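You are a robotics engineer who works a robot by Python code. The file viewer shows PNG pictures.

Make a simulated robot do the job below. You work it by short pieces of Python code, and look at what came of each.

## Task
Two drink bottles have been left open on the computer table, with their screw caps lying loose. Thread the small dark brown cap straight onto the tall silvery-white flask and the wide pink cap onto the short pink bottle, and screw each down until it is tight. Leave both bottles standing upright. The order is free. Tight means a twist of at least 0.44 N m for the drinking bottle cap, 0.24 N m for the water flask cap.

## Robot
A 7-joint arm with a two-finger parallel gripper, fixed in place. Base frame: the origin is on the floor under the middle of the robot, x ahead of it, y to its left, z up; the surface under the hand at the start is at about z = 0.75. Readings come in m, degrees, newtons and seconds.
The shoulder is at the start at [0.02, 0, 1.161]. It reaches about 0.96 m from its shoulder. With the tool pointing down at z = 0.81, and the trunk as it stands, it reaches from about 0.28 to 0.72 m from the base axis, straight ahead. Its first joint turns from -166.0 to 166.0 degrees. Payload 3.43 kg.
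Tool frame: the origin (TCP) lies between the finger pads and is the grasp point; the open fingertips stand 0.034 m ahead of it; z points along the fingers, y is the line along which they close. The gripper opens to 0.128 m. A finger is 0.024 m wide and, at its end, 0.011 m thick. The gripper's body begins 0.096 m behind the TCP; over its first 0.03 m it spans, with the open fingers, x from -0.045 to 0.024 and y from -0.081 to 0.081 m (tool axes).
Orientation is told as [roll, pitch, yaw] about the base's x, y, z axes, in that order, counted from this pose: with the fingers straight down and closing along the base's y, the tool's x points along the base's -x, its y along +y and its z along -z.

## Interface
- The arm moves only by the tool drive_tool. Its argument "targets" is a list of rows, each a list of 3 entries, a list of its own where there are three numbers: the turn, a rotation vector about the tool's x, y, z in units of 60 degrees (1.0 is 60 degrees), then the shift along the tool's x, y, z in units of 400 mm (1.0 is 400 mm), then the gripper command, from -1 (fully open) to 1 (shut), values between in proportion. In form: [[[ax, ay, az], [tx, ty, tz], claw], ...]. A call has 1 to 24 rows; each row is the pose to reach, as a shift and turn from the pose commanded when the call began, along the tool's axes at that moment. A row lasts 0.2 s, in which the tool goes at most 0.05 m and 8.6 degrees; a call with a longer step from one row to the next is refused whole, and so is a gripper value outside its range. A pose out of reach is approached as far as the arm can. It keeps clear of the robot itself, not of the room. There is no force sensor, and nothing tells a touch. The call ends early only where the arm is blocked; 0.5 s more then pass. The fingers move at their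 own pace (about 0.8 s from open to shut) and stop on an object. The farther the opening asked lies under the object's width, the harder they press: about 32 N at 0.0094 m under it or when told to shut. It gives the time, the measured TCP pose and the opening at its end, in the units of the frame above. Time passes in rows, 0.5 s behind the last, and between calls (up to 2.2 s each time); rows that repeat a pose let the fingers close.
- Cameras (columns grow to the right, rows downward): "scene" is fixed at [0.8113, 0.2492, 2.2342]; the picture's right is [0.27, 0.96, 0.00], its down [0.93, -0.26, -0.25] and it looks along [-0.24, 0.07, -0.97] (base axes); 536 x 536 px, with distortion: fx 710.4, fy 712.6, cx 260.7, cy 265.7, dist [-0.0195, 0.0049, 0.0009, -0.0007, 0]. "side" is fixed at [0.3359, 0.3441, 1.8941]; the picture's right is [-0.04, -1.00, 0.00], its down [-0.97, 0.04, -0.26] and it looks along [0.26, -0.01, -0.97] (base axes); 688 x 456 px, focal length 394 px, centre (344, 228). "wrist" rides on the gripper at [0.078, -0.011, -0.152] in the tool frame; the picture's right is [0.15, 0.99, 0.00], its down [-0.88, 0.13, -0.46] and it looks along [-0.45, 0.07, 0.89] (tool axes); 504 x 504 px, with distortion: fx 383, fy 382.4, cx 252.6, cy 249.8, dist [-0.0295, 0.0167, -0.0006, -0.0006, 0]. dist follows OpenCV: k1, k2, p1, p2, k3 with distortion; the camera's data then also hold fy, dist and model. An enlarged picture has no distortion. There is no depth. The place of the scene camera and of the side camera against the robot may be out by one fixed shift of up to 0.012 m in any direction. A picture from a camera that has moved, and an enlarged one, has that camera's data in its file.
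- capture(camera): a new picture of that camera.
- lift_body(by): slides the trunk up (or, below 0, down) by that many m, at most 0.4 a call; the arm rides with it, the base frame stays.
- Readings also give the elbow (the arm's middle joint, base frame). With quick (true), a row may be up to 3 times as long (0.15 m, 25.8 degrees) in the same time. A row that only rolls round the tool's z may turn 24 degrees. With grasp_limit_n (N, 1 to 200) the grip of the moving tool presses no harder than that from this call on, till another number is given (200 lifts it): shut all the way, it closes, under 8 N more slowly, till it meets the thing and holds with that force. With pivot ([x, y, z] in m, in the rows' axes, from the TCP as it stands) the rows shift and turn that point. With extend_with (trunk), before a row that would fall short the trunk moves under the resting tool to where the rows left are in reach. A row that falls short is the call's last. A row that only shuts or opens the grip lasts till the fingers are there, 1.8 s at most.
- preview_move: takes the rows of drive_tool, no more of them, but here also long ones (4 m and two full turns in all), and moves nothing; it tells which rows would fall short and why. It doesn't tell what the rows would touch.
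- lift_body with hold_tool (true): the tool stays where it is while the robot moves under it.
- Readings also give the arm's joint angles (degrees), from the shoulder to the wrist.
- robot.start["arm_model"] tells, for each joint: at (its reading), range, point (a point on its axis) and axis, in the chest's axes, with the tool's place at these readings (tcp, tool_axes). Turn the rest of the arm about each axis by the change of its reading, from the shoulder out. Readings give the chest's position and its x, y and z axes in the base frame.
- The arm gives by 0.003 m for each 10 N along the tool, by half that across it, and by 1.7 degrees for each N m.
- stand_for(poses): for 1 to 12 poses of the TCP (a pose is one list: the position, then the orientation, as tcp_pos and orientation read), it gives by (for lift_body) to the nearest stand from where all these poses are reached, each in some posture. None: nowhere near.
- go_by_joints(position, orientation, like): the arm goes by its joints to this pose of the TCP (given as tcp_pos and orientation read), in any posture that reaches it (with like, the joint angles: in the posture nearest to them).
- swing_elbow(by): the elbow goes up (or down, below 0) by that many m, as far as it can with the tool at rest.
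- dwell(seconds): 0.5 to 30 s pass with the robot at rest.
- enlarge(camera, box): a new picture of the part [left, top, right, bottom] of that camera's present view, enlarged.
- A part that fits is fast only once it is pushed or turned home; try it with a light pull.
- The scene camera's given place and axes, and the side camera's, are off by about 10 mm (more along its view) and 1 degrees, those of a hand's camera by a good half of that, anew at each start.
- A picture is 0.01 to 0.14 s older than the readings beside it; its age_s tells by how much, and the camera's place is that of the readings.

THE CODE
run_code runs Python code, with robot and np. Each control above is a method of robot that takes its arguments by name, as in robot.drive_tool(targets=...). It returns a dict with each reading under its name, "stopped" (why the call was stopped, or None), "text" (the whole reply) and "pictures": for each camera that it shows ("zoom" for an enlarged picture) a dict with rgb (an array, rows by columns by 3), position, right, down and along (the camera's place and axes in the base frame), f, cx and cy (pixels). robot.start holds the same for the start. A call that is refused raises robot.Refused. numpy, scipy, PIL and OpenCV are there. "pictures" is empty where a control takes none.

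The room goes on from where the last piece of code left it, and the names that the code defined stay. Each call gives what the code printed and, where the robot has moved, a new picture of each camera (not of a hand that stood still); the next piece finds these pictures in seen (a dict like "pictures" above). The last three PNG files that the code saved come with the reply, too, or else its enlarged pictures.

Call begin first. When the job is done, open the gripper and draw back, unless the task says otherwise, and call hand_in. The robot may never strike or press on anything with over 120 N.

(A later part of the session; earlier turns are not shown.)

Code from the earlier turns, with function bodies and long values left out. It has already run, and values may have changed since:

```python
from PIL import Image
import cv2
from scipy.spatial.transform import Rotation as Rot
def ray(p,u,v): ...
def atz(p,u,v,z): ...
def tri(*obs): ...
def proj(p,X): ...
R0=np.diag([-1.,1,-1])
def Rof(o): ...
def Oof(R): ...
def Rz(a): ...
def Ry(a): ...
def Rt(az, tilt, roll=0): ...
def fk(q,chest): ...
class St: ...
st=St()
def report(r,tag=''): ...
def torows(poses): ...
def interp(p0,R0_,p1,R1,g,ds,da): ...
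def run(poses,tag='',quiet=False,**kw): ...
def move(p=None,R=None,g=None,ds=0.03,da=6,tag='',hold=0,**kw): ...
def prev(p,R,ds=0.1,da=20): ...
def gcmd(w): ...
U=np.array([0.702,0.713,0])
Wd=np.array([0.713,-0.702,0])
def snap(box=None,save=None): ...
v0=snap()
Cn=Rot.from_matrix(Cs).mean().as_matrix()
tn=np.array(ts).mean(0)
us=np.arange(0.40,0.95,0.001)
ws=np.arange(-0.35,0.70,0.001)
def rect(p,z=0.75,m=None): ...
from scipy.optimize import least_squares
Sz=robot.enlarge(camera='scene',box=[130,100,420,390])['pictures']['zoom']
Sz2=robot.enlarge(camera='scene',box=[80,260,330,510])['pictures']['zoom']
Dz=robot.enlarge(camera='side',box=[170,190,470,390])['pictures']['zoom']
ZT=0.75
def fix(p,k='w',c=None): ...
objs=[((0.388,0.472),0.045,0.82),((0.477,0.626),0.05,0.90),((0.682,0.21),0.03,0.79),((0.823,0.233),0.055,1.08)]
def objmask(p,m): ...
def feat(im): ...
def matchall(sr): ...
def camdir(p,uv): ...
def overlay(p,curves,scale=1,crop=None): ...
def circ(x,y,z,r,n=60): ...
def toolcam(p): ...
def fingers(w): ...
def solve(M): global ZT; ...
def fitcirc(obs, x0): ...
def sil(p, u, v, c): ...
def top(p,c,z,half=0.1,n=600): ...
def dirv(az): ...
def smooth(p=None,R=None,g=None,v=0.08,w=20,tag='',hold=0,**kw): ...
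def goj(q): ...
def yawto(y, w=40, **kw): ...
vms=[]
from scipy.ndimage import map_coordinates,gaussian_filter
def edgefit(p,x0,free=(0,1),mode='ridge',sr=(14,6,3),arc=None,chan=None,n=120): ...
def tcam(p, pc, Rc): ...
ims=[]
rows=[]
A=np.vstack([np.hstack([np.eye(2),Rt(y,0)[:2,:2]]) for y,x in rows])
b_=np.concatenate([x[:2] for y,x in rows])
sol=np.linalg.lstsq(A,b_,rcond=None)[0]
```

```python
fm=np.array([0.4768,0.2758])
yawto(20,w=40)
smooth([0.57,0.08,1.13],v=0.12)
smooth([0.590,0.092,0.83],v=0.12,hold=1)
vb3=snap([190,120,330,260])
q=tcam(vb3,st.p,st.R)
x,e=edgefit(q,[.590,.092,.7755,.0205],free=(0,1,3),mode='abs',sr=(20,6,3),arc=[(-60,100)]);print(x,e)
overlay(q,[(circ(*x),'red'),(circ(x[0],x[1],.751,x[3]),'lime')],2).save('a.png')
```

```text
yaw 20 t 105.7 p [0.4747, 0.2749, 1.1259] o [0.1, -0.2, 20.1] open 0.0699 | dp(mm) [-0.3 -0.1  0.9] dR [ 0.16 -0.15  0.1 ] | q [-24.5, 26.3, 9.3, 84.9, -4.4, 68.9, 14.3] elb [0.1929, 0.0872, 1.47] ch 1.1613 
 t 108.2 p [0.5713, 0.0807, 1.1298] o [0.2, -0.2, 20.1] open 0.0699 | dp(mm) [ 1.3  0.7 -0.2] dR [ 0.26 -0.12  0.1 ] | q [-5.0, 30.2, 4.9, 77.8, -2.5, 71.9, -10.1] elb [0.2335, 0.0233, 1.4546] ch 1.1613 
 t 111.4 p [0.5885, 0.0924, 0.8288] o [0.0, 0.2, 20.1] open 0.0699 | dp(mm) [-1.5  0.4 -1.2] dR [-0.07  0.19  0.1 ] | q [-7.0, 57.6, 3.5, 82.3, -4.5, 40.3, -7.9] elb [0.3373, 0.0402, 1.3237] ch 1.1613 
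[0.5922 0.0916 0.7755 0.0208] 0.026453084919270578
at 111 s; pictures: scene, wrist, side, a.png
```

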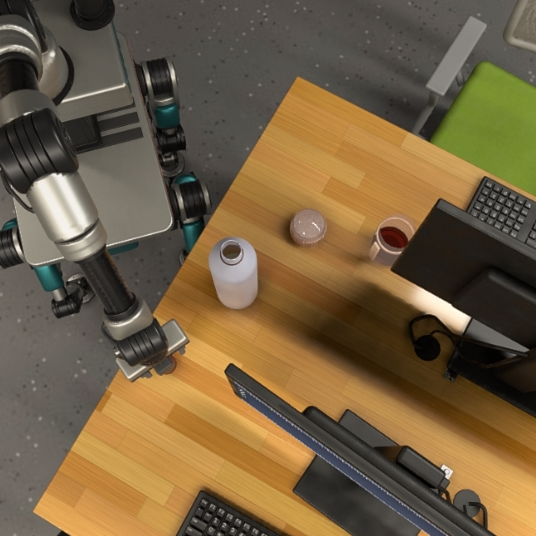

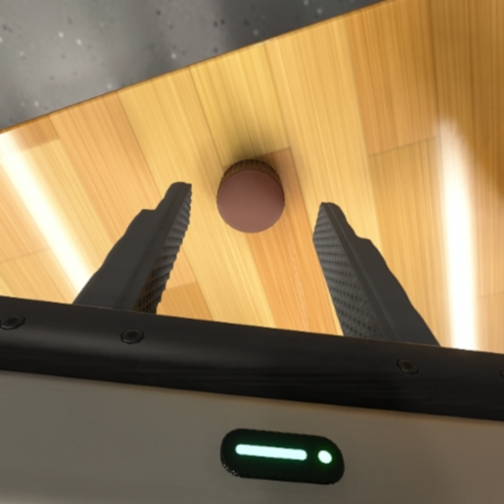

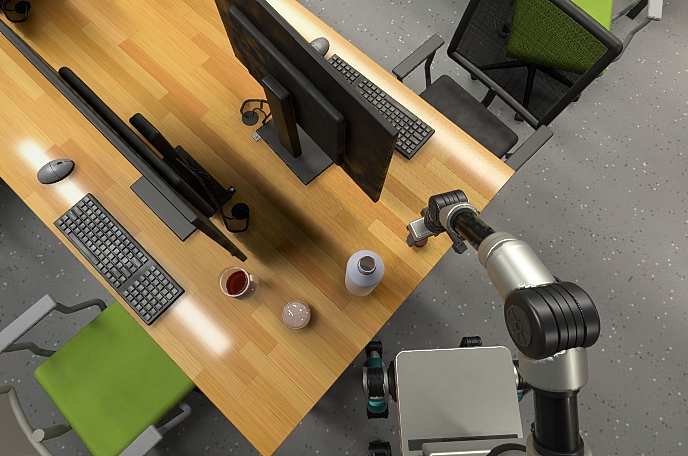

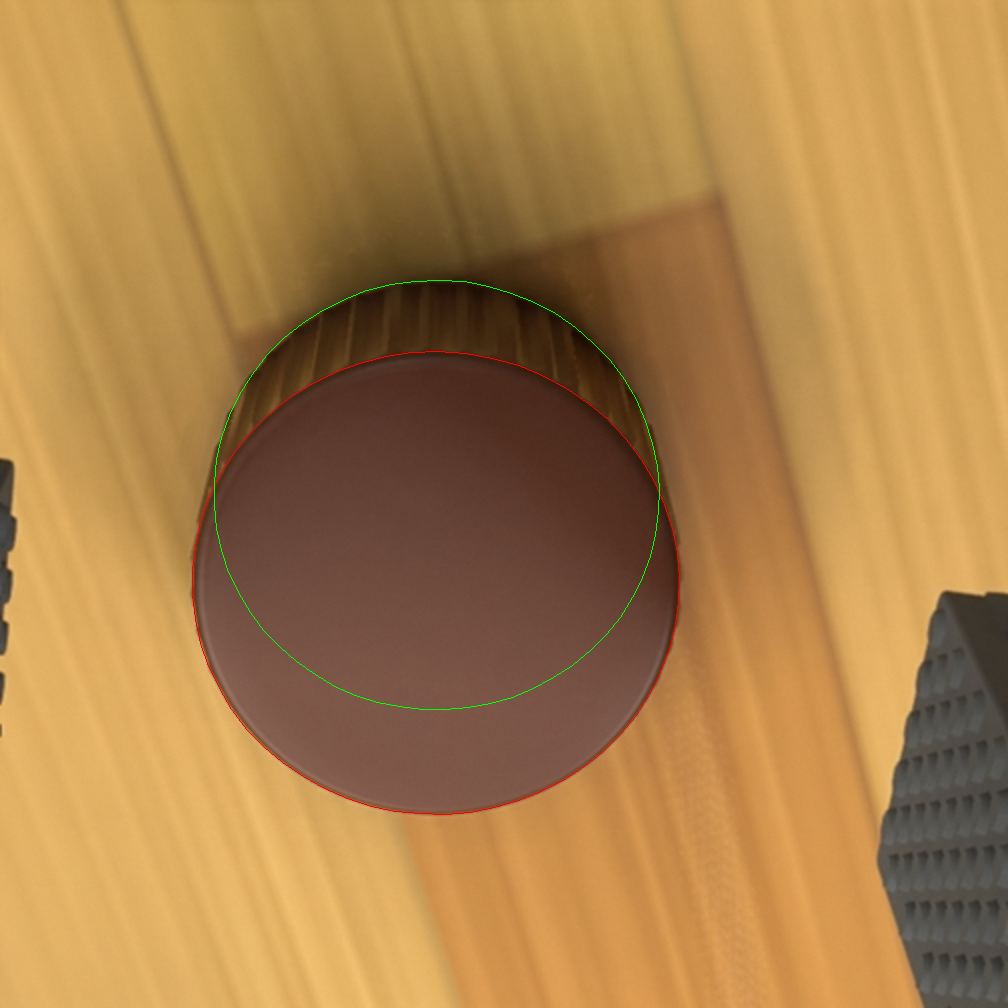

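```python
smooth([x[0],x[1],0.789],v=0.04,hold=1)
def tframe(p):
    # camera in a frame at the TCP with x,y as for yaw 0 and z up
    return tcam(p,np.zeros(3),R0)
vb4=snap([190,140,330,280])
xt,e=edgefit(tframe(vb4),[0,0,.7755-.789,.0208],free=(0,1,2),mode='abs',sr=(20,6,3),arc=[(-80,80)]);print('before',xt*1000,e)
A=overlay(tframe(vb4),[(circ(*xt),'red'),(circ(xt[0],xt[1],xt[2]-.0245,xt[3]),'lime')],2);A.save('a.png')
```

```text
t 113.1 p [0.5911, 0.0925, 0.7886] o [0.0, 0.2, 20.1] open 0.0699 | dp(mm) [-1.1  0.9 -0.4] dR [-0.07  0.19  0.1 ] | q [-7.0, 62.6, 3.2, 79.9, -4.7, 37.6, -7.9] elb [0.3531, 0.0438, 1.295] ch 1.1613 
before [  0.6437   0.4164 -14.6685  20.8   ] 0.0087866535144351
at 113 s; pictures: scene, wrist, side, a.png
```

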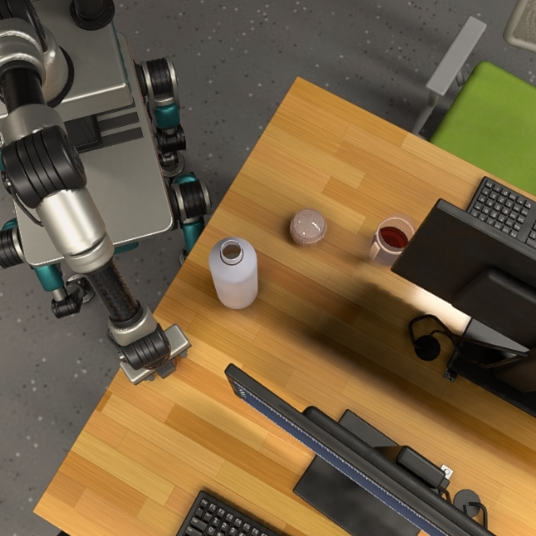

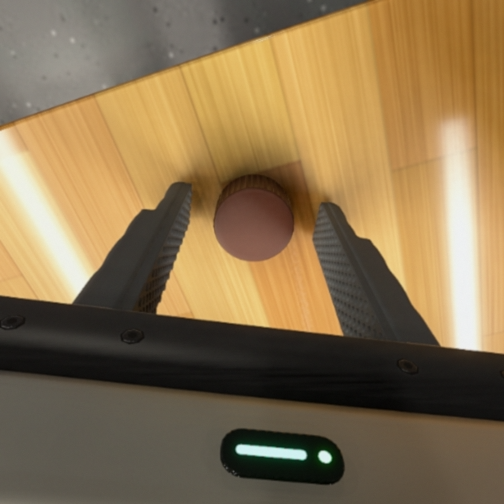

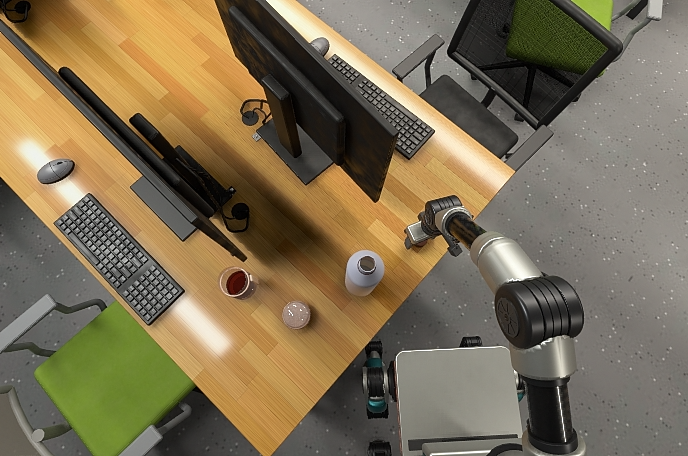

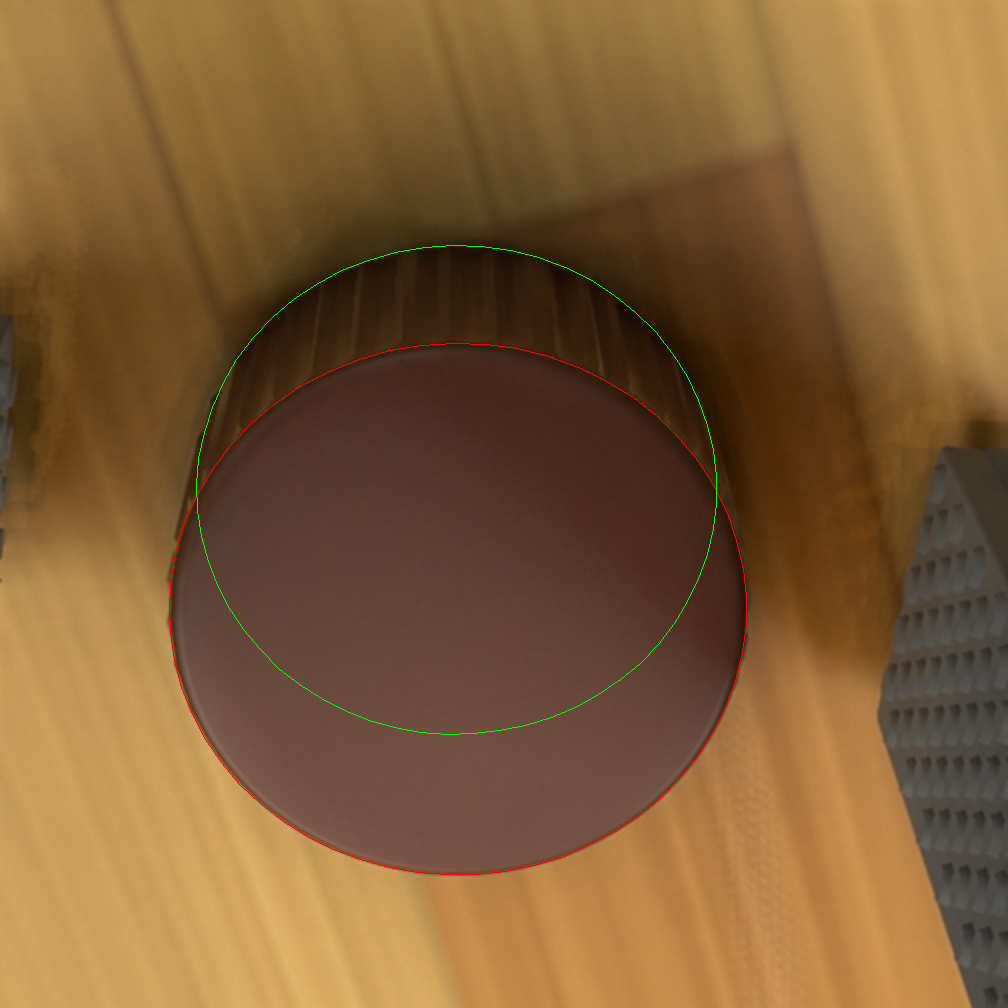

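```python
move(st.p+0.0004*dirv(20),g=gcmd(0.05))
move(g=1.0,tag='shut',hold=1)
def capin(tag):
    v=snap([190,140,330,280])
    xt,e=edgefit(tframe(v),[0,0,-.0145,.0208],free=(0,1,2),mode='abs',sr=(12,6,3),arc=[(-65,65),(130,230)]);print(tag,xt*1000,e);return v,xt
vb5,xt=capin('held')
smooth(st.p+[0,0,0.03],v=0.04)
smooth([0.57,0.08,1.14],v=0.13)
smooth([fm[0],fm[1],1.14],v=0.12)
yawto(190,w=40)
vb6,xt=capin('over flask')
overlay(tframe(vb6),[(circ(*xt),'red'),(circ(xt[0],xt[1],xt[2]-.0245,xt[3]),'lime'),(circ(0,0,1.061-1.14,.0175),'cyan')],2).save('a.png')
print(st.last['text'])
```

```text
t 113.6 p [0.5911, 0.0925, 0.7884] o [0.0, 0.1, 20.1] open 0.05 | dp(mm) [-1.5  0.8 -0.6] dR [-0.03  0.09  0.1 ] | q [-7.0, 62.6, 3.2, 79.9, -4.7, 37.6, -7.9] elb [0.3531, 0.0438, 1.295] ch 1.1613 
shut t 114.4 p [0.5912, 0.0925, 0.7884] o [0.0, 0.1, 20.1] open 0.0399 | dp(mm) [-1.4  0.8 -0.6] dR [-0.03  0.09  0.1 ] | q [-7.0, 62.6, 3.2, 79.9, -4.7, 37.6, -7.9] elb [0.3531, 0.0438, 1.295] ch 1.1613 
held [  0.4668   0.6182 -14.1284  20.8   ] 0.24071947435126295
 t 116.0 p [0.5914, 0.0908, 0.8182] o [0.0, 0.2, 20.1] open 0.0399 | dp(mm) [-1.2 -0.9 -0.8] dR [-0.07  0.19  0.1 ] | q [-6.9, 59.0, 3.4, 81.3, -4.5, 39.8, -8.0] elb [0.3473, 0.0412, 1.3155] ch 1.1613 
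 t 119.0 p [0.5696, 0.0793, 1.1406] o [0.0, 0.1, 20.1] open 0.0399 | dp(mm) [-0.4 -0.7  0.6] dR [-0.03  0.09  0.1 ] | q [-4.9, 29.6, 5.1, 77.0, -2.6, 73.4, -10.1] elb [0.2267, 0.0205, 1.4548] ch 1.1613 
 t 121.5 p [0.4779, 0.2752, 1.1407] o [0.0, 0.2, 20.1] open 0.0399 | dp(mm) [ 1.1 -0.6  0.7] dR [-0.07  0.19  0.1 ] | q [-24.3, 26.3, 9.6, 82.5, -4.5, 71.5, 14.2] elb [0.1921, 0.0835, 1.4708] ch 1.1613 
yaw 190 t 127.1 p [0.4762, 0.2761, 1.141] o [0.3, 0.1, -170.2] open 0.0399 | dp(mm) [-0.6  0.3  1. ] dR [-0.28 -0.15 -0.2 ] | q [-2.4, 31.5, 42.8, 82.6, -21.9, 74.3, -142.9] elb [0.2299, 0.0339, 1.454] ch 1.1613 
over flask [  1.4394   0.7531 -15.9237  20.8   ] 0.26831721994124724
time: 127.1
tcp_pos: [0.4762, 0.2761, 1.141]
orientation: [0.3, 0.1, -170.2]
opening: 0.0399
joint angles: [-2.4, 31.5, 42.8, 82.6, -21.9, 74.3, -142.9]
elbow: [0.2299, 0.0339, 1.454]
joints allow a turn about the tool's z of: [340.0, -50.0]
trunk travel left (down, up): [-0.225, 0.099]
chest position: [-0.0009, -0.0003, 1.1613]
chest axes: [[1.0, 0.0, 0.0], [0.0, 1.0, 0.0], [0.0, 0.0, 1.0]]
at 127 s; pictures: scene, wrist, side, a.png
```

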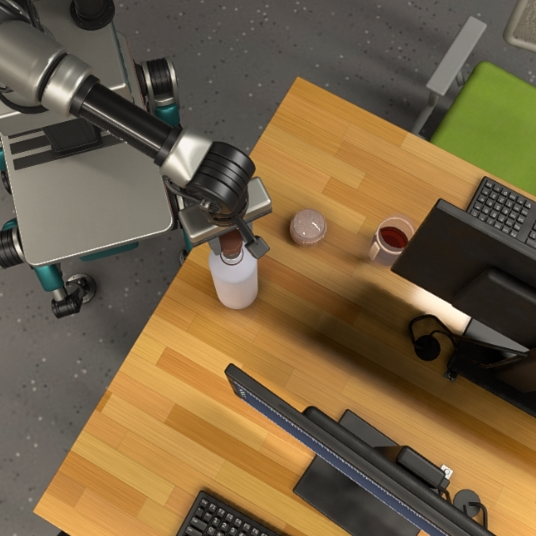

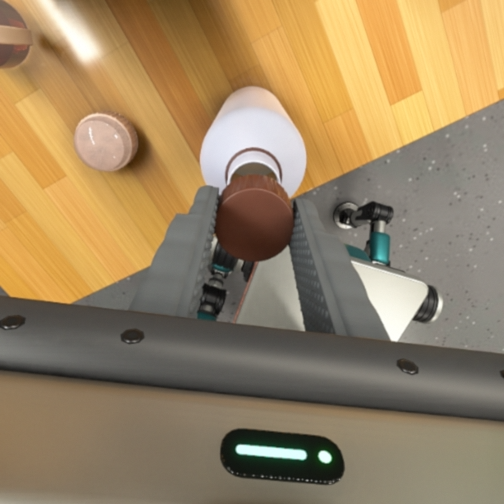

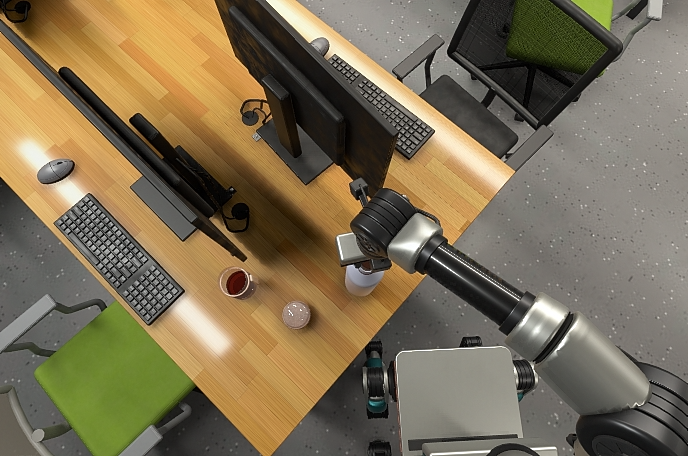

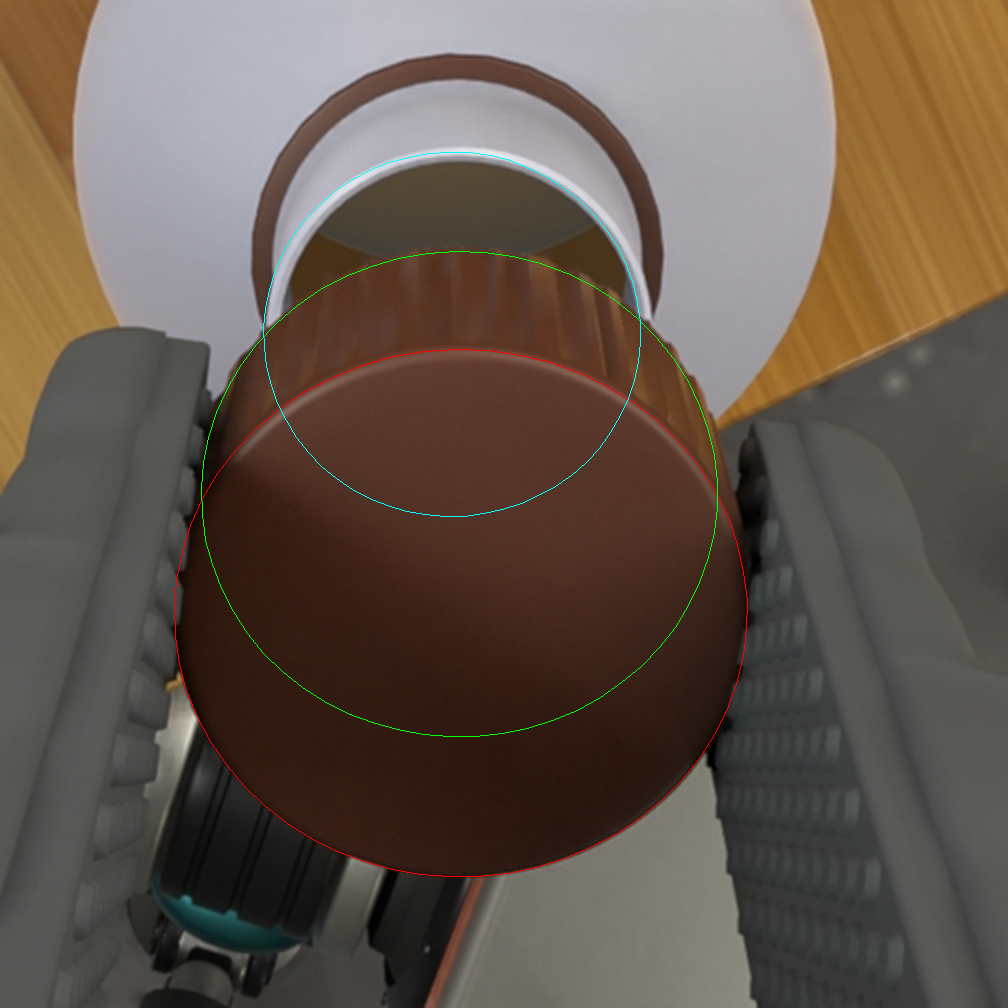

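```python
refs=[]
objs0=list(objs)
for p,k in ((Sz,'s'),(Sz2,'s'),(Dz,'d')):
    q=fix(p,k);im,ok=rect(q,ZT,objmask(q,None));im2,_=rect(q,ZT);f=feat(im2)
    h=16;oke=cv2.erode(ok.astype(np.uint8),np.ones((2*h+5,2*h+5),np.uint8))
    pts=cv2.goodFeaturesToTrack(f,200,0.02,12,mask=oke,blockSize=11)[:,0].astype(int)
    refs.append((f,pts))
def gmask(w):
    m=np.zeros((504,504),np.uint8);cv2.fillPoly(m,[np.array([[0,0],[503,0],[503,345],[0,290]])],255)
    tc=fix(toolcam(v0))
    for sg in (-1,1):
        P=np.array([[x,sg*(w/2+y),z] for x in(-.014,.014) for y in(-.002,.021) for z in(-.09,.036)])
        cv2.fillConvexPoly(m,cv2.convexHull(proj(tc,P).astype(np.int32)),0)
    return m
def locate(v=None,sr=6,verbose=True):
    v=snap() if v is None else v
    q=tcam(v,st.p,st.R)
    m=objmask(q,gmask(st.last['opening']))
    im,ok=rect(q,ZT,m);f2=feat(rect(q,ZT)[0]);h=16;X=[];UV=[]
    for f,pts in refs:
        for x,y in pts:
            if min(x,y)<h+sr or y+h+sr>=f.shape[0] or x+h+sr>=f.shape[1] or not ok[y-h:y+h+1,x-h:x+h+1].all(): continue
            c=cv2.matchTemplate(f2[y-h-sr:y+h+sr+1,x-h-sr:x+h+sr+1],f[y-h:y+h+1,x-h:x+h+1],cv2.TM_CCOEFF_NORMED)
            _,mx,_,(bx,by)=cv2.minMaxLoc(c)
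            if mx<0.7 or min(bx,by)<1 or max(bx,by)>2*sr-1: continue
            cy=c[by-1,bx]-2*mx+c[by+1,bx];cx=c[by,bx-1]-2*mx+c[by,bx+1]
            if cy>-0.01 or cx>-0.01: continue
            dx=bx-sr-0.5*(c[by,bx+1]-c[by,bx-1])/cx;dy=by-sr-0.5*(c[by+1,bx]-c[by-1,bx])/cy
            X1=(us[0]+y*.001)*U+(ws[0]+x*.001)*Wd+[0,0,ZT];X.append(X1);UV.append(proj(q,X1+dy*.001*U+dx*.001*Wd)[0])
    if len(X)<6: print('locate: too few',len(X));return None
    X=np.array(X);UV=np.array(UV)
    def res(x): return np.r_[(proj(tcam(v,st.p+x[:3],Rot.from_rotvec(x[3:]).as_matrix()@st.R),X)-UV).ravel()/0.15,x[:3]/.01,x[3:]/.01]
    r=least_squares(res,np.zeros(6),loss='cauchy',x_scale=1e-3)
    out=np.r_[r.x[:3]*1000,np.degrees(r.x[3:])]
    if verbose: print('   loc n',len(X),'res %.2f'%(np.median(abs(r.fun[:-6]))*.15),'dp',np.round(out[:3],2),'dR',np.round(out[3:],2))
    return out
objs=[((0.388,0.46),0.045,0.82),((0.477,0.614),0.05,0.90),((0.4768,0.2758),0.05,1.08)]
locate()
smooth([fm[0],fm[1],1.105],v=0.03,hold=1);locate()
vb7=snap([170,100,350,280])
overlay(tframe(vb7),[(circ(0.0005,0.0005,-.039,.0208),'lime'),(circ(0,0,1.061-st.p[2],.0175),'cyan'),(circ(0,0,1.0345-st.p[2],.0208),'red')],2).save('a.png')
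```

```text
loc n 45 res 0.05 dp [-1.76  0.34  0.5 ] dR [-0.16 -0.22 -0.22]
 t 128.7 p [0.475, 0.2756, 1.1068] o [0.3, 0.1, -170.2] open 0.0399 | dp(mm) [-1.8 -0.2  1.8] dR [-0.28 -0.15 -0.2 ] | q [-2.6, 33.1, 42.0, 86.1, -23.2, 69.6, -141.8] elb [0.2375, 0.0356, 1.4472] ch 1.1613 
   loc n 37 res 0.03 dp [-1.93  0.13  1.03] dR [-0.13 -0.28 -0.24]
at 129 s; pictures: scene, wrist, side, a.png
```

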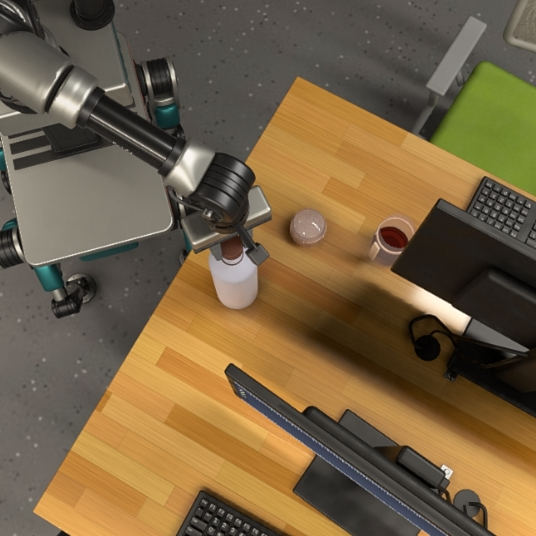

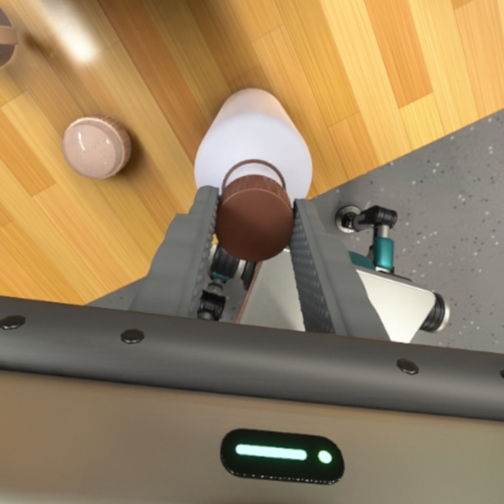

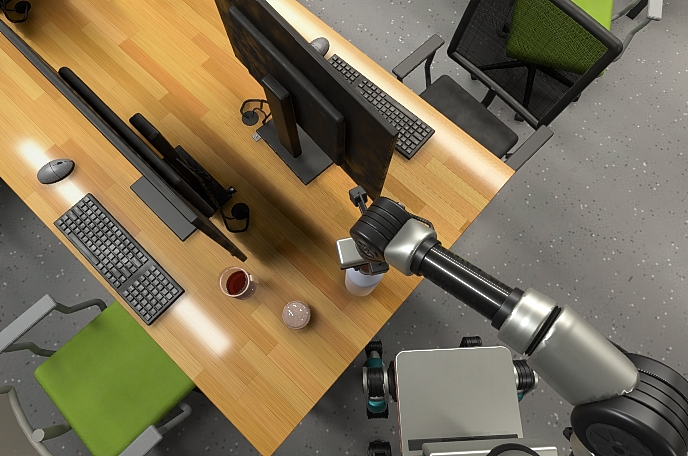

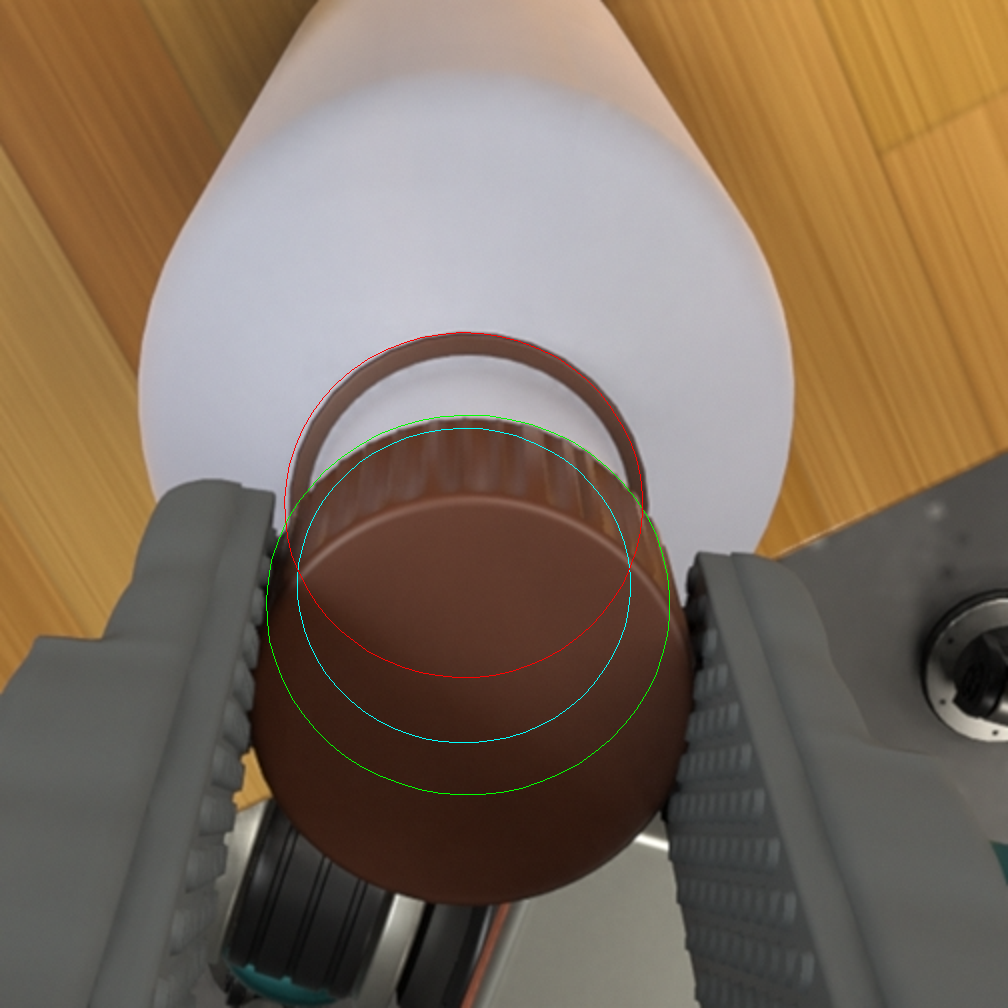

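```python
def step(z=None,yaw=None,g=None,xy=None,w=30,hold=1,**kw):
    p=st.p.copy()
    if z is not None: p[2]=z
    if xy is not None: p[:2]=xy
    y1=st.yaw if yaw is None else yaw;g=st.g if g is None else g
    n=max(1,int(np.ceil(abs(y1-st.yaw)/(w*.2))),int(np.ceil(np.linalg.norm(p-st.p)/0.002)))
    ps=[(st.p+(p-st.p)*k/n,Rt(st.yaw+(y1-st.yaw)*k/n,0),g) for k in range(1,n+1)]
    assert abs(y1-st.yaw)<170
    r=run(ps+[ps[-1]]*hold,quiet=True,**kw);st.yaw=y1
    pm=np.array(r['tcp_pos']);e=Rot.from_matrix(Rof(r['orientation'])@st.R.T).as_rotvec(degrees=True)
    print('z %.4f yaw %.0f open %.4f read dp'%(p[2],y1,r['opening']),np.round((pm-st.p)*1e3,1),'dR',np.round(e,1),'q7',r['joint angles'][6],end='')
    return locate()
for z in np.arange(1.102,1.0855,-0.002):
    o=step(z)
    if o[2]>2.6: break
vb8=snap([170,100,350,280],save='a.png')
```

```text
z 1.1020 yaw 190 open 0.0399 read dp [-0.7 -0.3  0.2] dR [-0.3 -0.2 -0.2] q7 -141.7   loc n 37 res 0.04 dp [-1.84  0.09  0.42] dR [-0.15 -0.25 -0.25]
z 1.1000 yaw 190 open 0.0399 read dp [-0.3  1.   0.2] dR [-0.3 -0.2 -0.2] q7 -141.5   loc n 36 res 0.04 dp [-1.78  0.75  0.2 ] dR [-0.14 -0.25 -0.24]
z 1.0980 yaw 190 open 0.0399 read dp [0.7 0.6 0.2] dR [-0.2 -0.1 -0.2] q7 -141.5   loc n 36 res 0.05 dp [-1.9   0.02  0.49] dR [-0.08 -0.3  -0.25]
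z 1.0960 yaw 190 open 0.0399 read dp [ 0.2 -0.7 -1.1] dR [-0.2 -0.1 -0.2] q7 -141.5   loc n 36 res 0.04 dp [-3.95 -1.56  0.22] dR [ 0.09 -0.58 -0.24]
z 1.0940 yaw 190 open 0.0399 read dp [ 1.2 -1.   0.4] dR [-0.2 -0.1 -0.2] q7 -141.5   loc n 34 res 0.03 dp [-0.55 -0.32  0.44] dR [-0.17 -0.13 -0.24]
z 1.0920 yaw 190 open 0.0399 read dp [ 0.6 -1.1 -0.1] dR [-0.2 -0.1 -0.2] q7 -141.4   loc n 34 res 0.03 dp [-1.34 -0.94  0.45] dR [-0.06 -0.3  -0.24]
z 1.0900 yaw 190 open 0.0399 read dp [ 0.5 -1.   1.3] dR [-0.3 -0.2 -0.2] q7 -141.4   loc n 34 res 0.04 dp [-1.78 -1.02  0.75] dR [-0.06 -0.35 -0.24]
z 1.0880 yaw 190 open 0.0399 read dp [-1.5  0.   0.6] dR [-0.3 -0.2 -0.2] q7 -141.2   loc n 34 res 0.03 dp [-1.28  0.68  0.9 ] dR [-0.19 -0.16 -0.23]
z 1.0860 yaw 190 open 0.0399 read dp [0.6 0.  1.6] dR [-0.3 -0.2 -0.2] q7 -141.2   loc n 34 res 0.04 dp [-0.72  0.31  1.07] dR [-0.18 -0.19 -0.24]
at 136 s; pictures: scene, wrist, side, a.png
```

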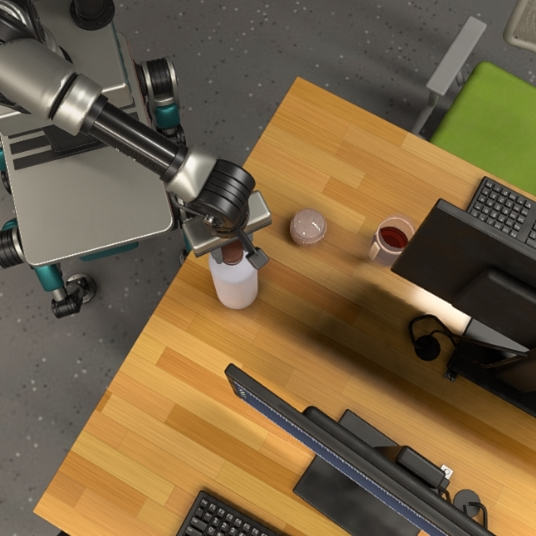

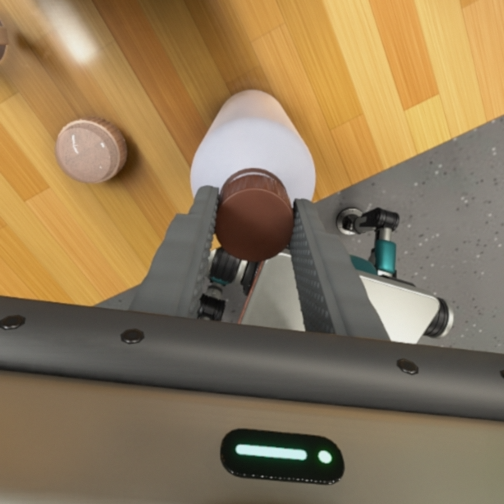

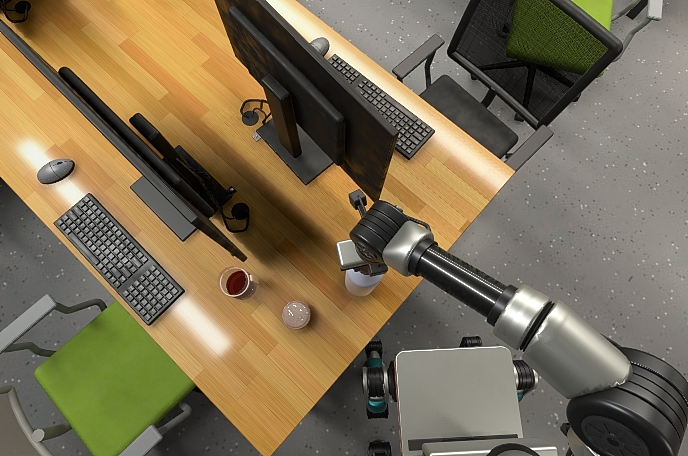

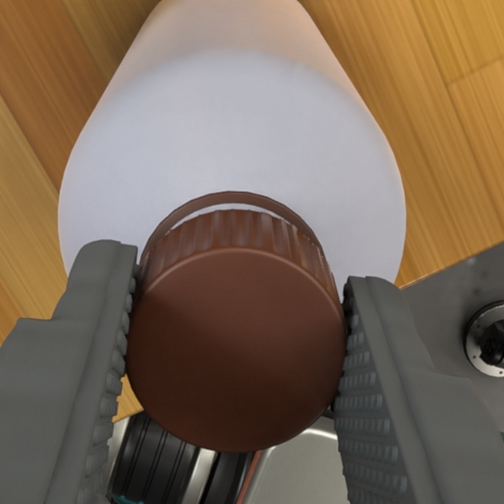

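```python
for z in np.arange(1.084,1.0735,-0.0015):
    o=step(z)
    if o[2]>2.8: break
vb8=snap([170,100,350,280],save='a.png')
```

```text
z 1.0840 yaw 190 open 0.0399 read dp [-0.4  0.5  1.3] dR [-0.2 -0.1 -0.2] q7 -141.0   loc n 33 res 0.03 dp [-1.99  0.19  0.86] dR [-0.1  -0.33 -0.25]
z 1.0825 yaw 190 open 0.0399 read dp [-0.4  1.2  1. ] dR [-0.2 -0.1 -0.2] q7 -141.0   loc n 33 res 0.03 dp [-1.64  0.21  1.3 ] dR [-0.1  -0.32 -0.24]
z 1.0810 yaw 190 open 0.0399 read dp [0.8 0.3 1.5] dR [-0.2 -0.1 -0.2] q7 -141.0   loc n 31 res 0.04 dp [-1.42  0.23  1.49] dR [-0.09 -0.3  -0.24]
z 1.0795 yaw 190 open 0.0399 read dp [ 0.7 -0.6  0.7] dR [ 0.   0.  -0.3] q7 -141.1   loc n 31 res 0.04 dp [-0.82 -0.32  0.8 ] dR [-0.01 -0.09 -0.25]
z 1.0780 yaw 190 open 0.0399 read dp [ 0.7 -0.2  2.2] dR [ 0.   0.  -0.3] q7 -141.0   loc n 31 res 0.04 dp [-1.62 -0.37  2.46] dR [ 0.01 -0.23 -0.24]
z 1.0765 yaw 190 open 0.0399 read dp [ 0.7 -0.2  3.7] dR [-0.   0.1 -0.4] q7 -141.0   loc n 31 res 0.03 dp [-1.46 -0.16  3.94] dR [ 0.02 -0.21 -0.26]
at 139 s; pictures: scene, wrist, side, a.png
```

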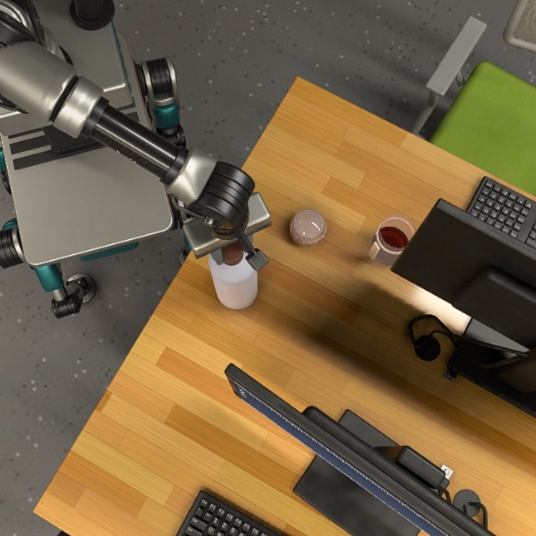

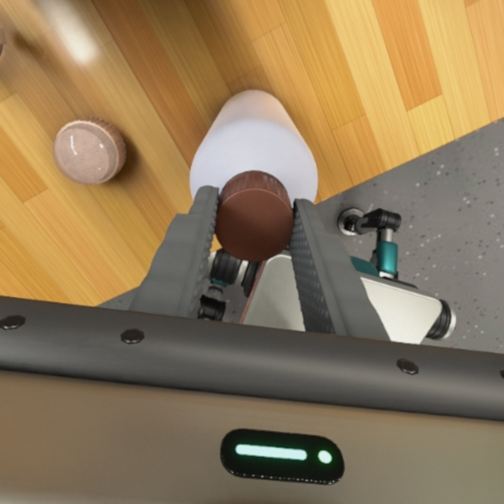

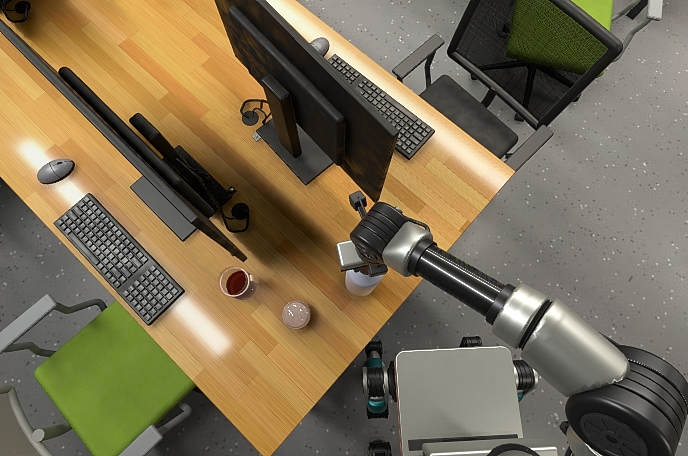

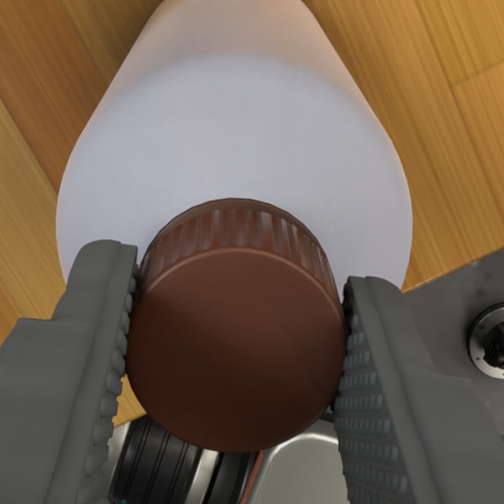

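```python
hist=[]
def turn(yaws,press,zact,stoplag=None):
    for y in yaws:
        o=step(zact-press,y,w=25)
        if o is None: break
        zact=st.p[2]+o[2]/1000;hist.append((y,zact,o[5]));print('      zact %.4f'%zact)
        if stoplag is not None and o[5]>stoplag: break
    return zact
zact=turn(range(170,69,-20),0.005,1.0804,0.5)
vb9=snap([170,100,350,280],save='a.png')
```

```text
z 1.0754 yaw 170 open 0.0399 read dp [2.  0.5 4.2] dR [ 0.1 -0.2  0.2] q7 -123.3   loc n 46 res 0.05 dp [-0.3   0.49  4.71] dR [-0.   -0.24  0.2 ]
      zact 1.0801
z 1.0751 yaw 150 open 0.0399 read dp [ 1.2 -1.1  5. ] dR [ 0.1 -0.5  0.2] q7 -105.4   loc n 27 res 0.05 dp [-0.3  -0.49  4.72] dR [ 0.06 -0.38  0.29]
      zact 1.0798
z 1.0748 yaw 130 open 0.0399 read dp [ 1.3 -1.2  5. ] dR [ 0.  -0.5  0.3] q7 -87.3   loc n 20 res 0.04 dp [-0.74 -0.46  4.42] dR [-0.01 -0.58  0.32]
      zact 1.0793
z 1.0743 yaw 110 open 0.0403 read dp [ 0.1 -0.2  4.4] dR [-0.1 -0.6  0.1] q7 -68.7   loc n 20 res 0.03 dp [ 0.55 -0.19  5.64] dR [-0.25 -0.41  0.05]
      zact 1.0799
z 1.0749 yaw 90 open 0.0403 read dp [-0.1 -0.1  3.6] dR [-0.5 -0.4  0.2] q7 -50.4   loc n 18 res 0.04 dp [-0.21 -0.42  4.45] dR [-0.45 -0.43  0.24]
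      zact 1.0793
z 1.0743 yaw 70 open 0.0403 read dp [-0.1 -0.1  4. ] dR [-0.5 -0.4  0. ] q7 -32.2   loc n 29 res 0.03 dp [-0.36 -0.18  4.65] dR [-0.48 -0.27  0.13]
      zact 1.0790
at 147 s; pictures: scene, wrist, side, a.png
```

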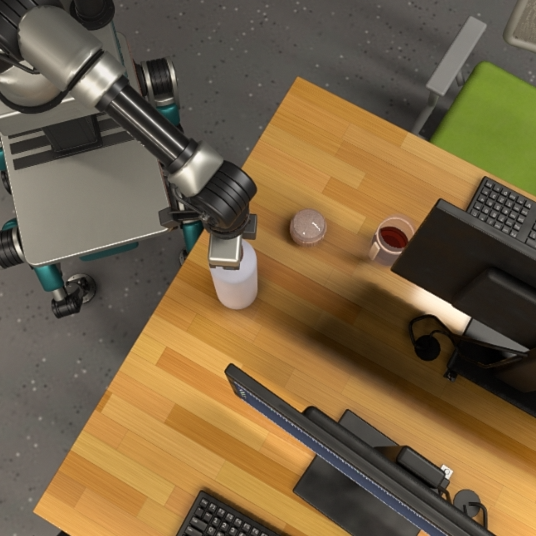

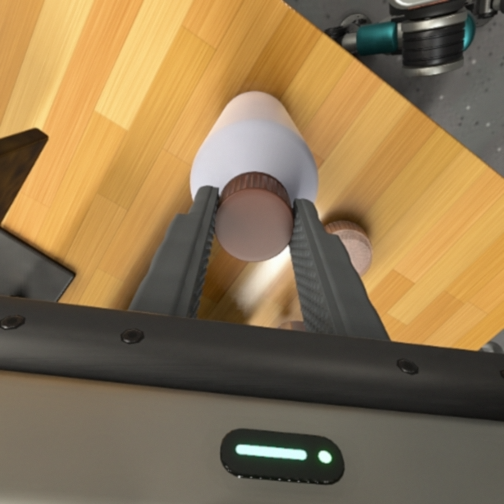

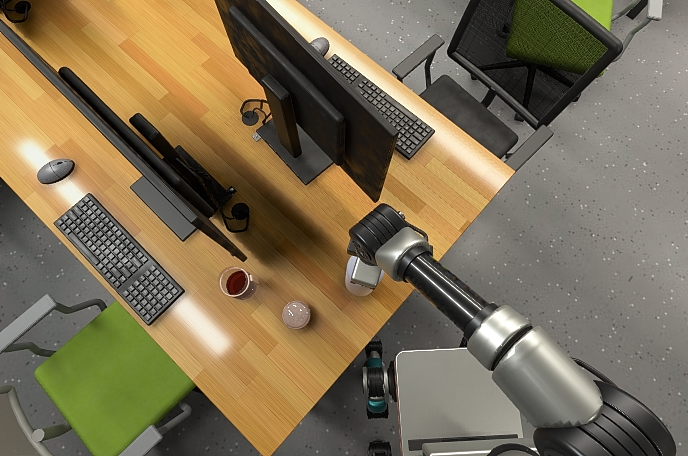

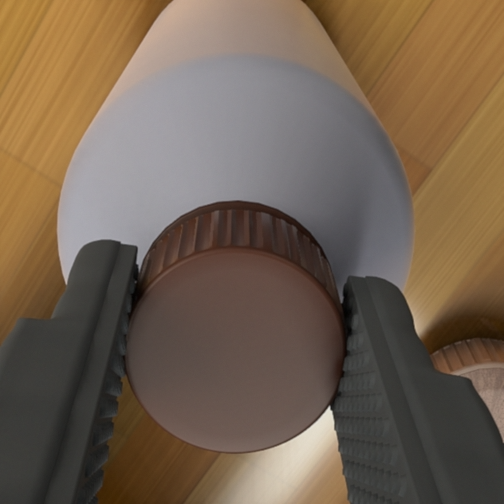

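```python
zact=turn(range(50,-91,-20),0.005,zact,0.55)
vb10=snap([170,100,350,280],save='a.png')
```

```text
z 1.0740 yaw 50 open 0.0399 read dp [-0.5 -1.2  5.5] dR [-0.3 -0.2  0.1] q7 -14.0   loc n 39 res 0.04 dp [-0.52 -0.86  4.61] dR [-0.35 -0.08  0.11]
      zact 1.0786
z 1.0736 yaw 30 open 0.0401 read dp [-0.8 -1.2  5.6] dR [-0.3 -0.2  0.2] q7 4.3   loc n 34 res 0.04 dp [ 0.1  -0.19  4.91] dR [-0.4  -0.    0.18]
      zact 1.0785
z 1.0735 yaw 10 open 0.0401 read dp [-0.7 -1.   5.5] dR [-0.5 -0.1  0.2] q7 22.6   loc n 33 res 0.04 dp [-0.93 -0.2   4.59] dR [-0.36 -0.1   0.18]
      zact 1.0781
z 1.0731 yaw -10 open 0.0401 read dp [-0.4 -0.1  4.8] dR [-0.3 -0.1  0.3] q7 40.8   loc n 26 res 0.04 dp [-0.32 -0.22  4.77] dR [-0.32  0.1   0.3 ]
      zact 1.0779
z 1.0729 yaw -30 open 0.0401 read dp [-0.3 -0.1  4.7] dR [-0.4  0.1  0.2] q7 59.2   loc n 20 res 0.03 dp [-1.44 -1.55  3.55] dR [0.03 0.03 0.09]
      zact 1.0764
z 1.0714 yaw -50 open 0.0401 read dp [-0.2 -0.1  6. ] dR [-0.1  0.2  0.1] q7 77.4   loc n 22 res 0.04 dp [-0.29  0.63  6.79] dR [-0.28  0.26  0.18]
      zact 1.0782
z 1.0732 yaw -70 open 0.0401 read dp [-1.3  0.2  4.7] dR [-0.1  0.2  0.4] q7 95.5   loc n 14 res 0.04 dp [-1.33 -0.09  4.46] dR [-0.03  0.29  0.34]
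      zact 1.0777
z 1.0727 yaw -90 open 0.0401 read dp [-1.2  0.3  5.2] dR [-0.   0.3  0.2] q7 113.9   loc n 20 res 0.04 dp [-1.3   0.6   4.99] dR [0.01 0.27 0.19]
      zact 1.0777
at 158 s; pictures: scene, wrist, side, a.png
```

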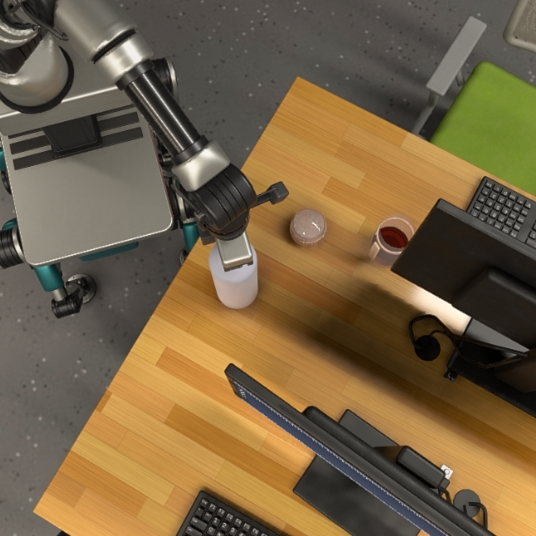

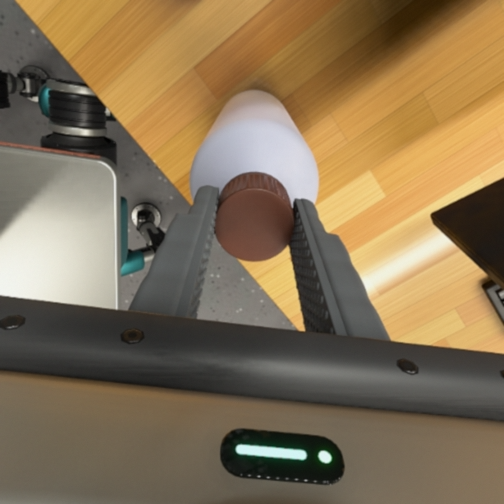

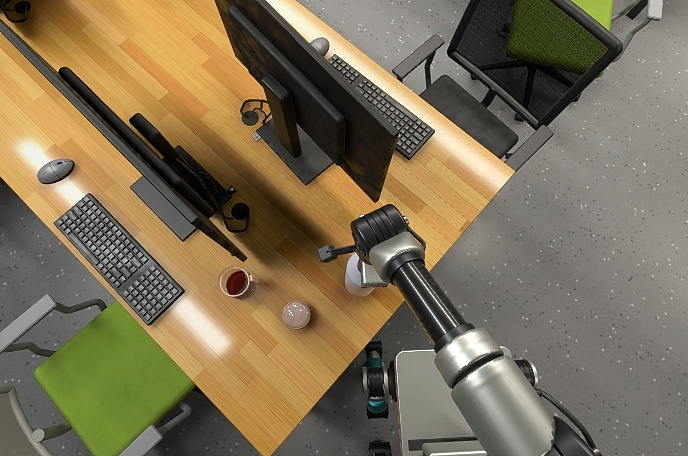

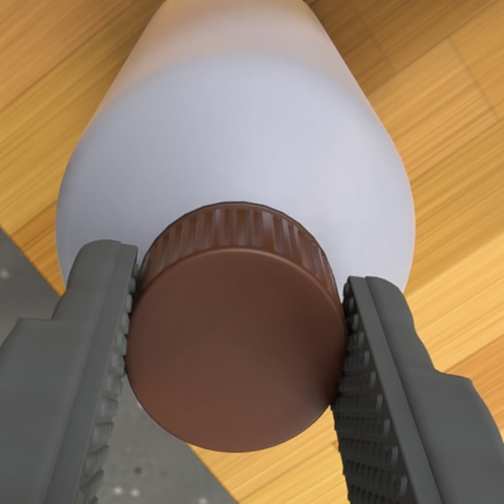

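```python
for y in range(-100,-141,-10):
    o=step(1.0777-0.006-(-90-y)*0.00001,y,w=25)
    if o is not None and o[5]>0.7: break
vb11=snap([170,100,350,280],save='a.png')
```

```text
z 1.0716 yaw -100 open 0.0401 read dp [-1.2 -0.3  6.3] dR [ 0.2 -0.   0.3] q7 122.9   loc n 19 res 0.05 dp [-1.21  0.76  6.  ] dR [0.03 0.13 0.16]
z 1.0715 yaw -110 open 0.0401 read dp [-1.6 -0.2  6.4] dR [0.2 0.2 0.1] q7 132.1   loc n 20 res 0.05 dp [-1.82 -0.1   6.3 ] dR [0.16 0.07 0.24]
z 1.0714 yaw -120 open 0.0401 read dp [-1.4 -0.7  6.6] dR [0.2 0.1 0.2] q7 141.0   loc n 15 res 0.04 dp [-1.05 -0.48  6.14] dR [0.21 0.11 0.18]
z 1.0713 yaw -130 open 0.0401 read dp [-1.3 -1.1  5.5] dR [0.2 0.1 0.3] q7 150.1   loc n 20 res 0.04 dp [-0.81  0.08  6.39] dR [0.2  0.13 0.23]
z 1.0712 yaw -140 open 0.0401 read dp [0.8 0.1 5.5] dR [ 0.2 -0.1  0.5] q7 159.3   loc n 22 res 0.04 dp [-0.73  0.21  6.44] dR [ 0.29 -0.03  0.27]
at 163 s; pictures: scene, wrist, side, a.png
```

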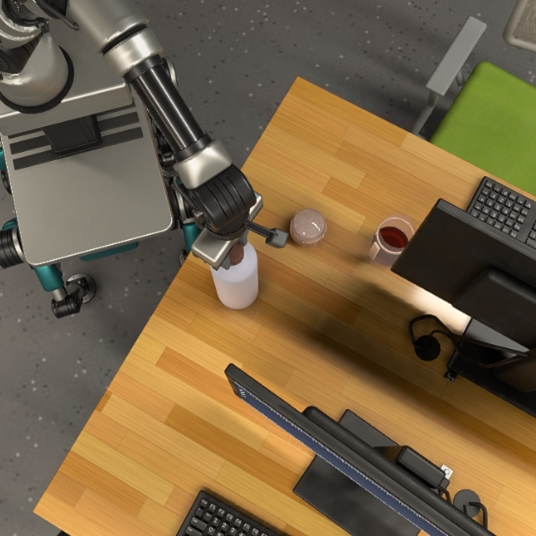

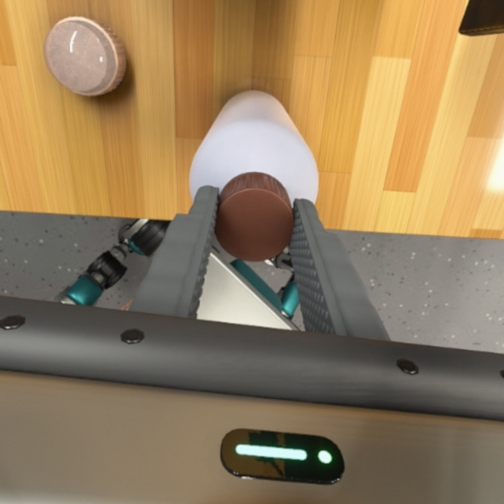

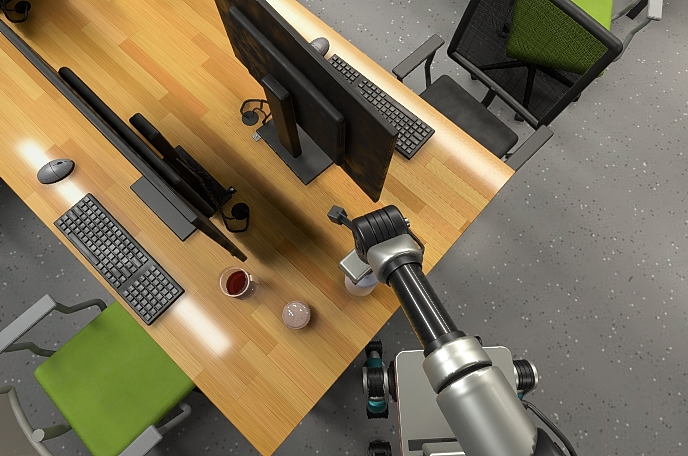

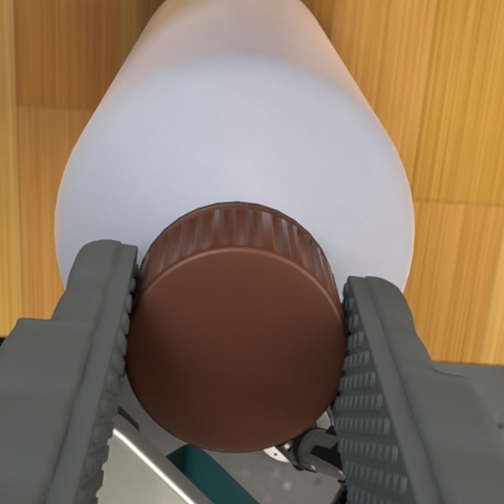

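```python
def enh(v,gain=14):
    g=v['rgb'].astype(np.float32).mean(2);h=cv2.GaussianBlur(g,(0,0),1.5)-cv2.GaussianBlur(g,(0,0),8)
    return np.clip(128+h*gain*4,0,255).astype(np.uint8)
Image.fromarray(np.vstack([np.hstack([enh(vb8),enh(vb9)]),np.hstack([enh(vb10),enh(vb11)])])).save('a.png')
Image.fromarray(np.vstack([np.clip(v['rgb'][190:300,120:360].astype(float)*1.8,0,255).astype(np.uint8) for v in (vb8,vb9,vb10,vb11)])).resize((720,1320),Image.BICUBIC).save('b.png')
```

```text
at 163 s; pictures: a.png, b.png
```

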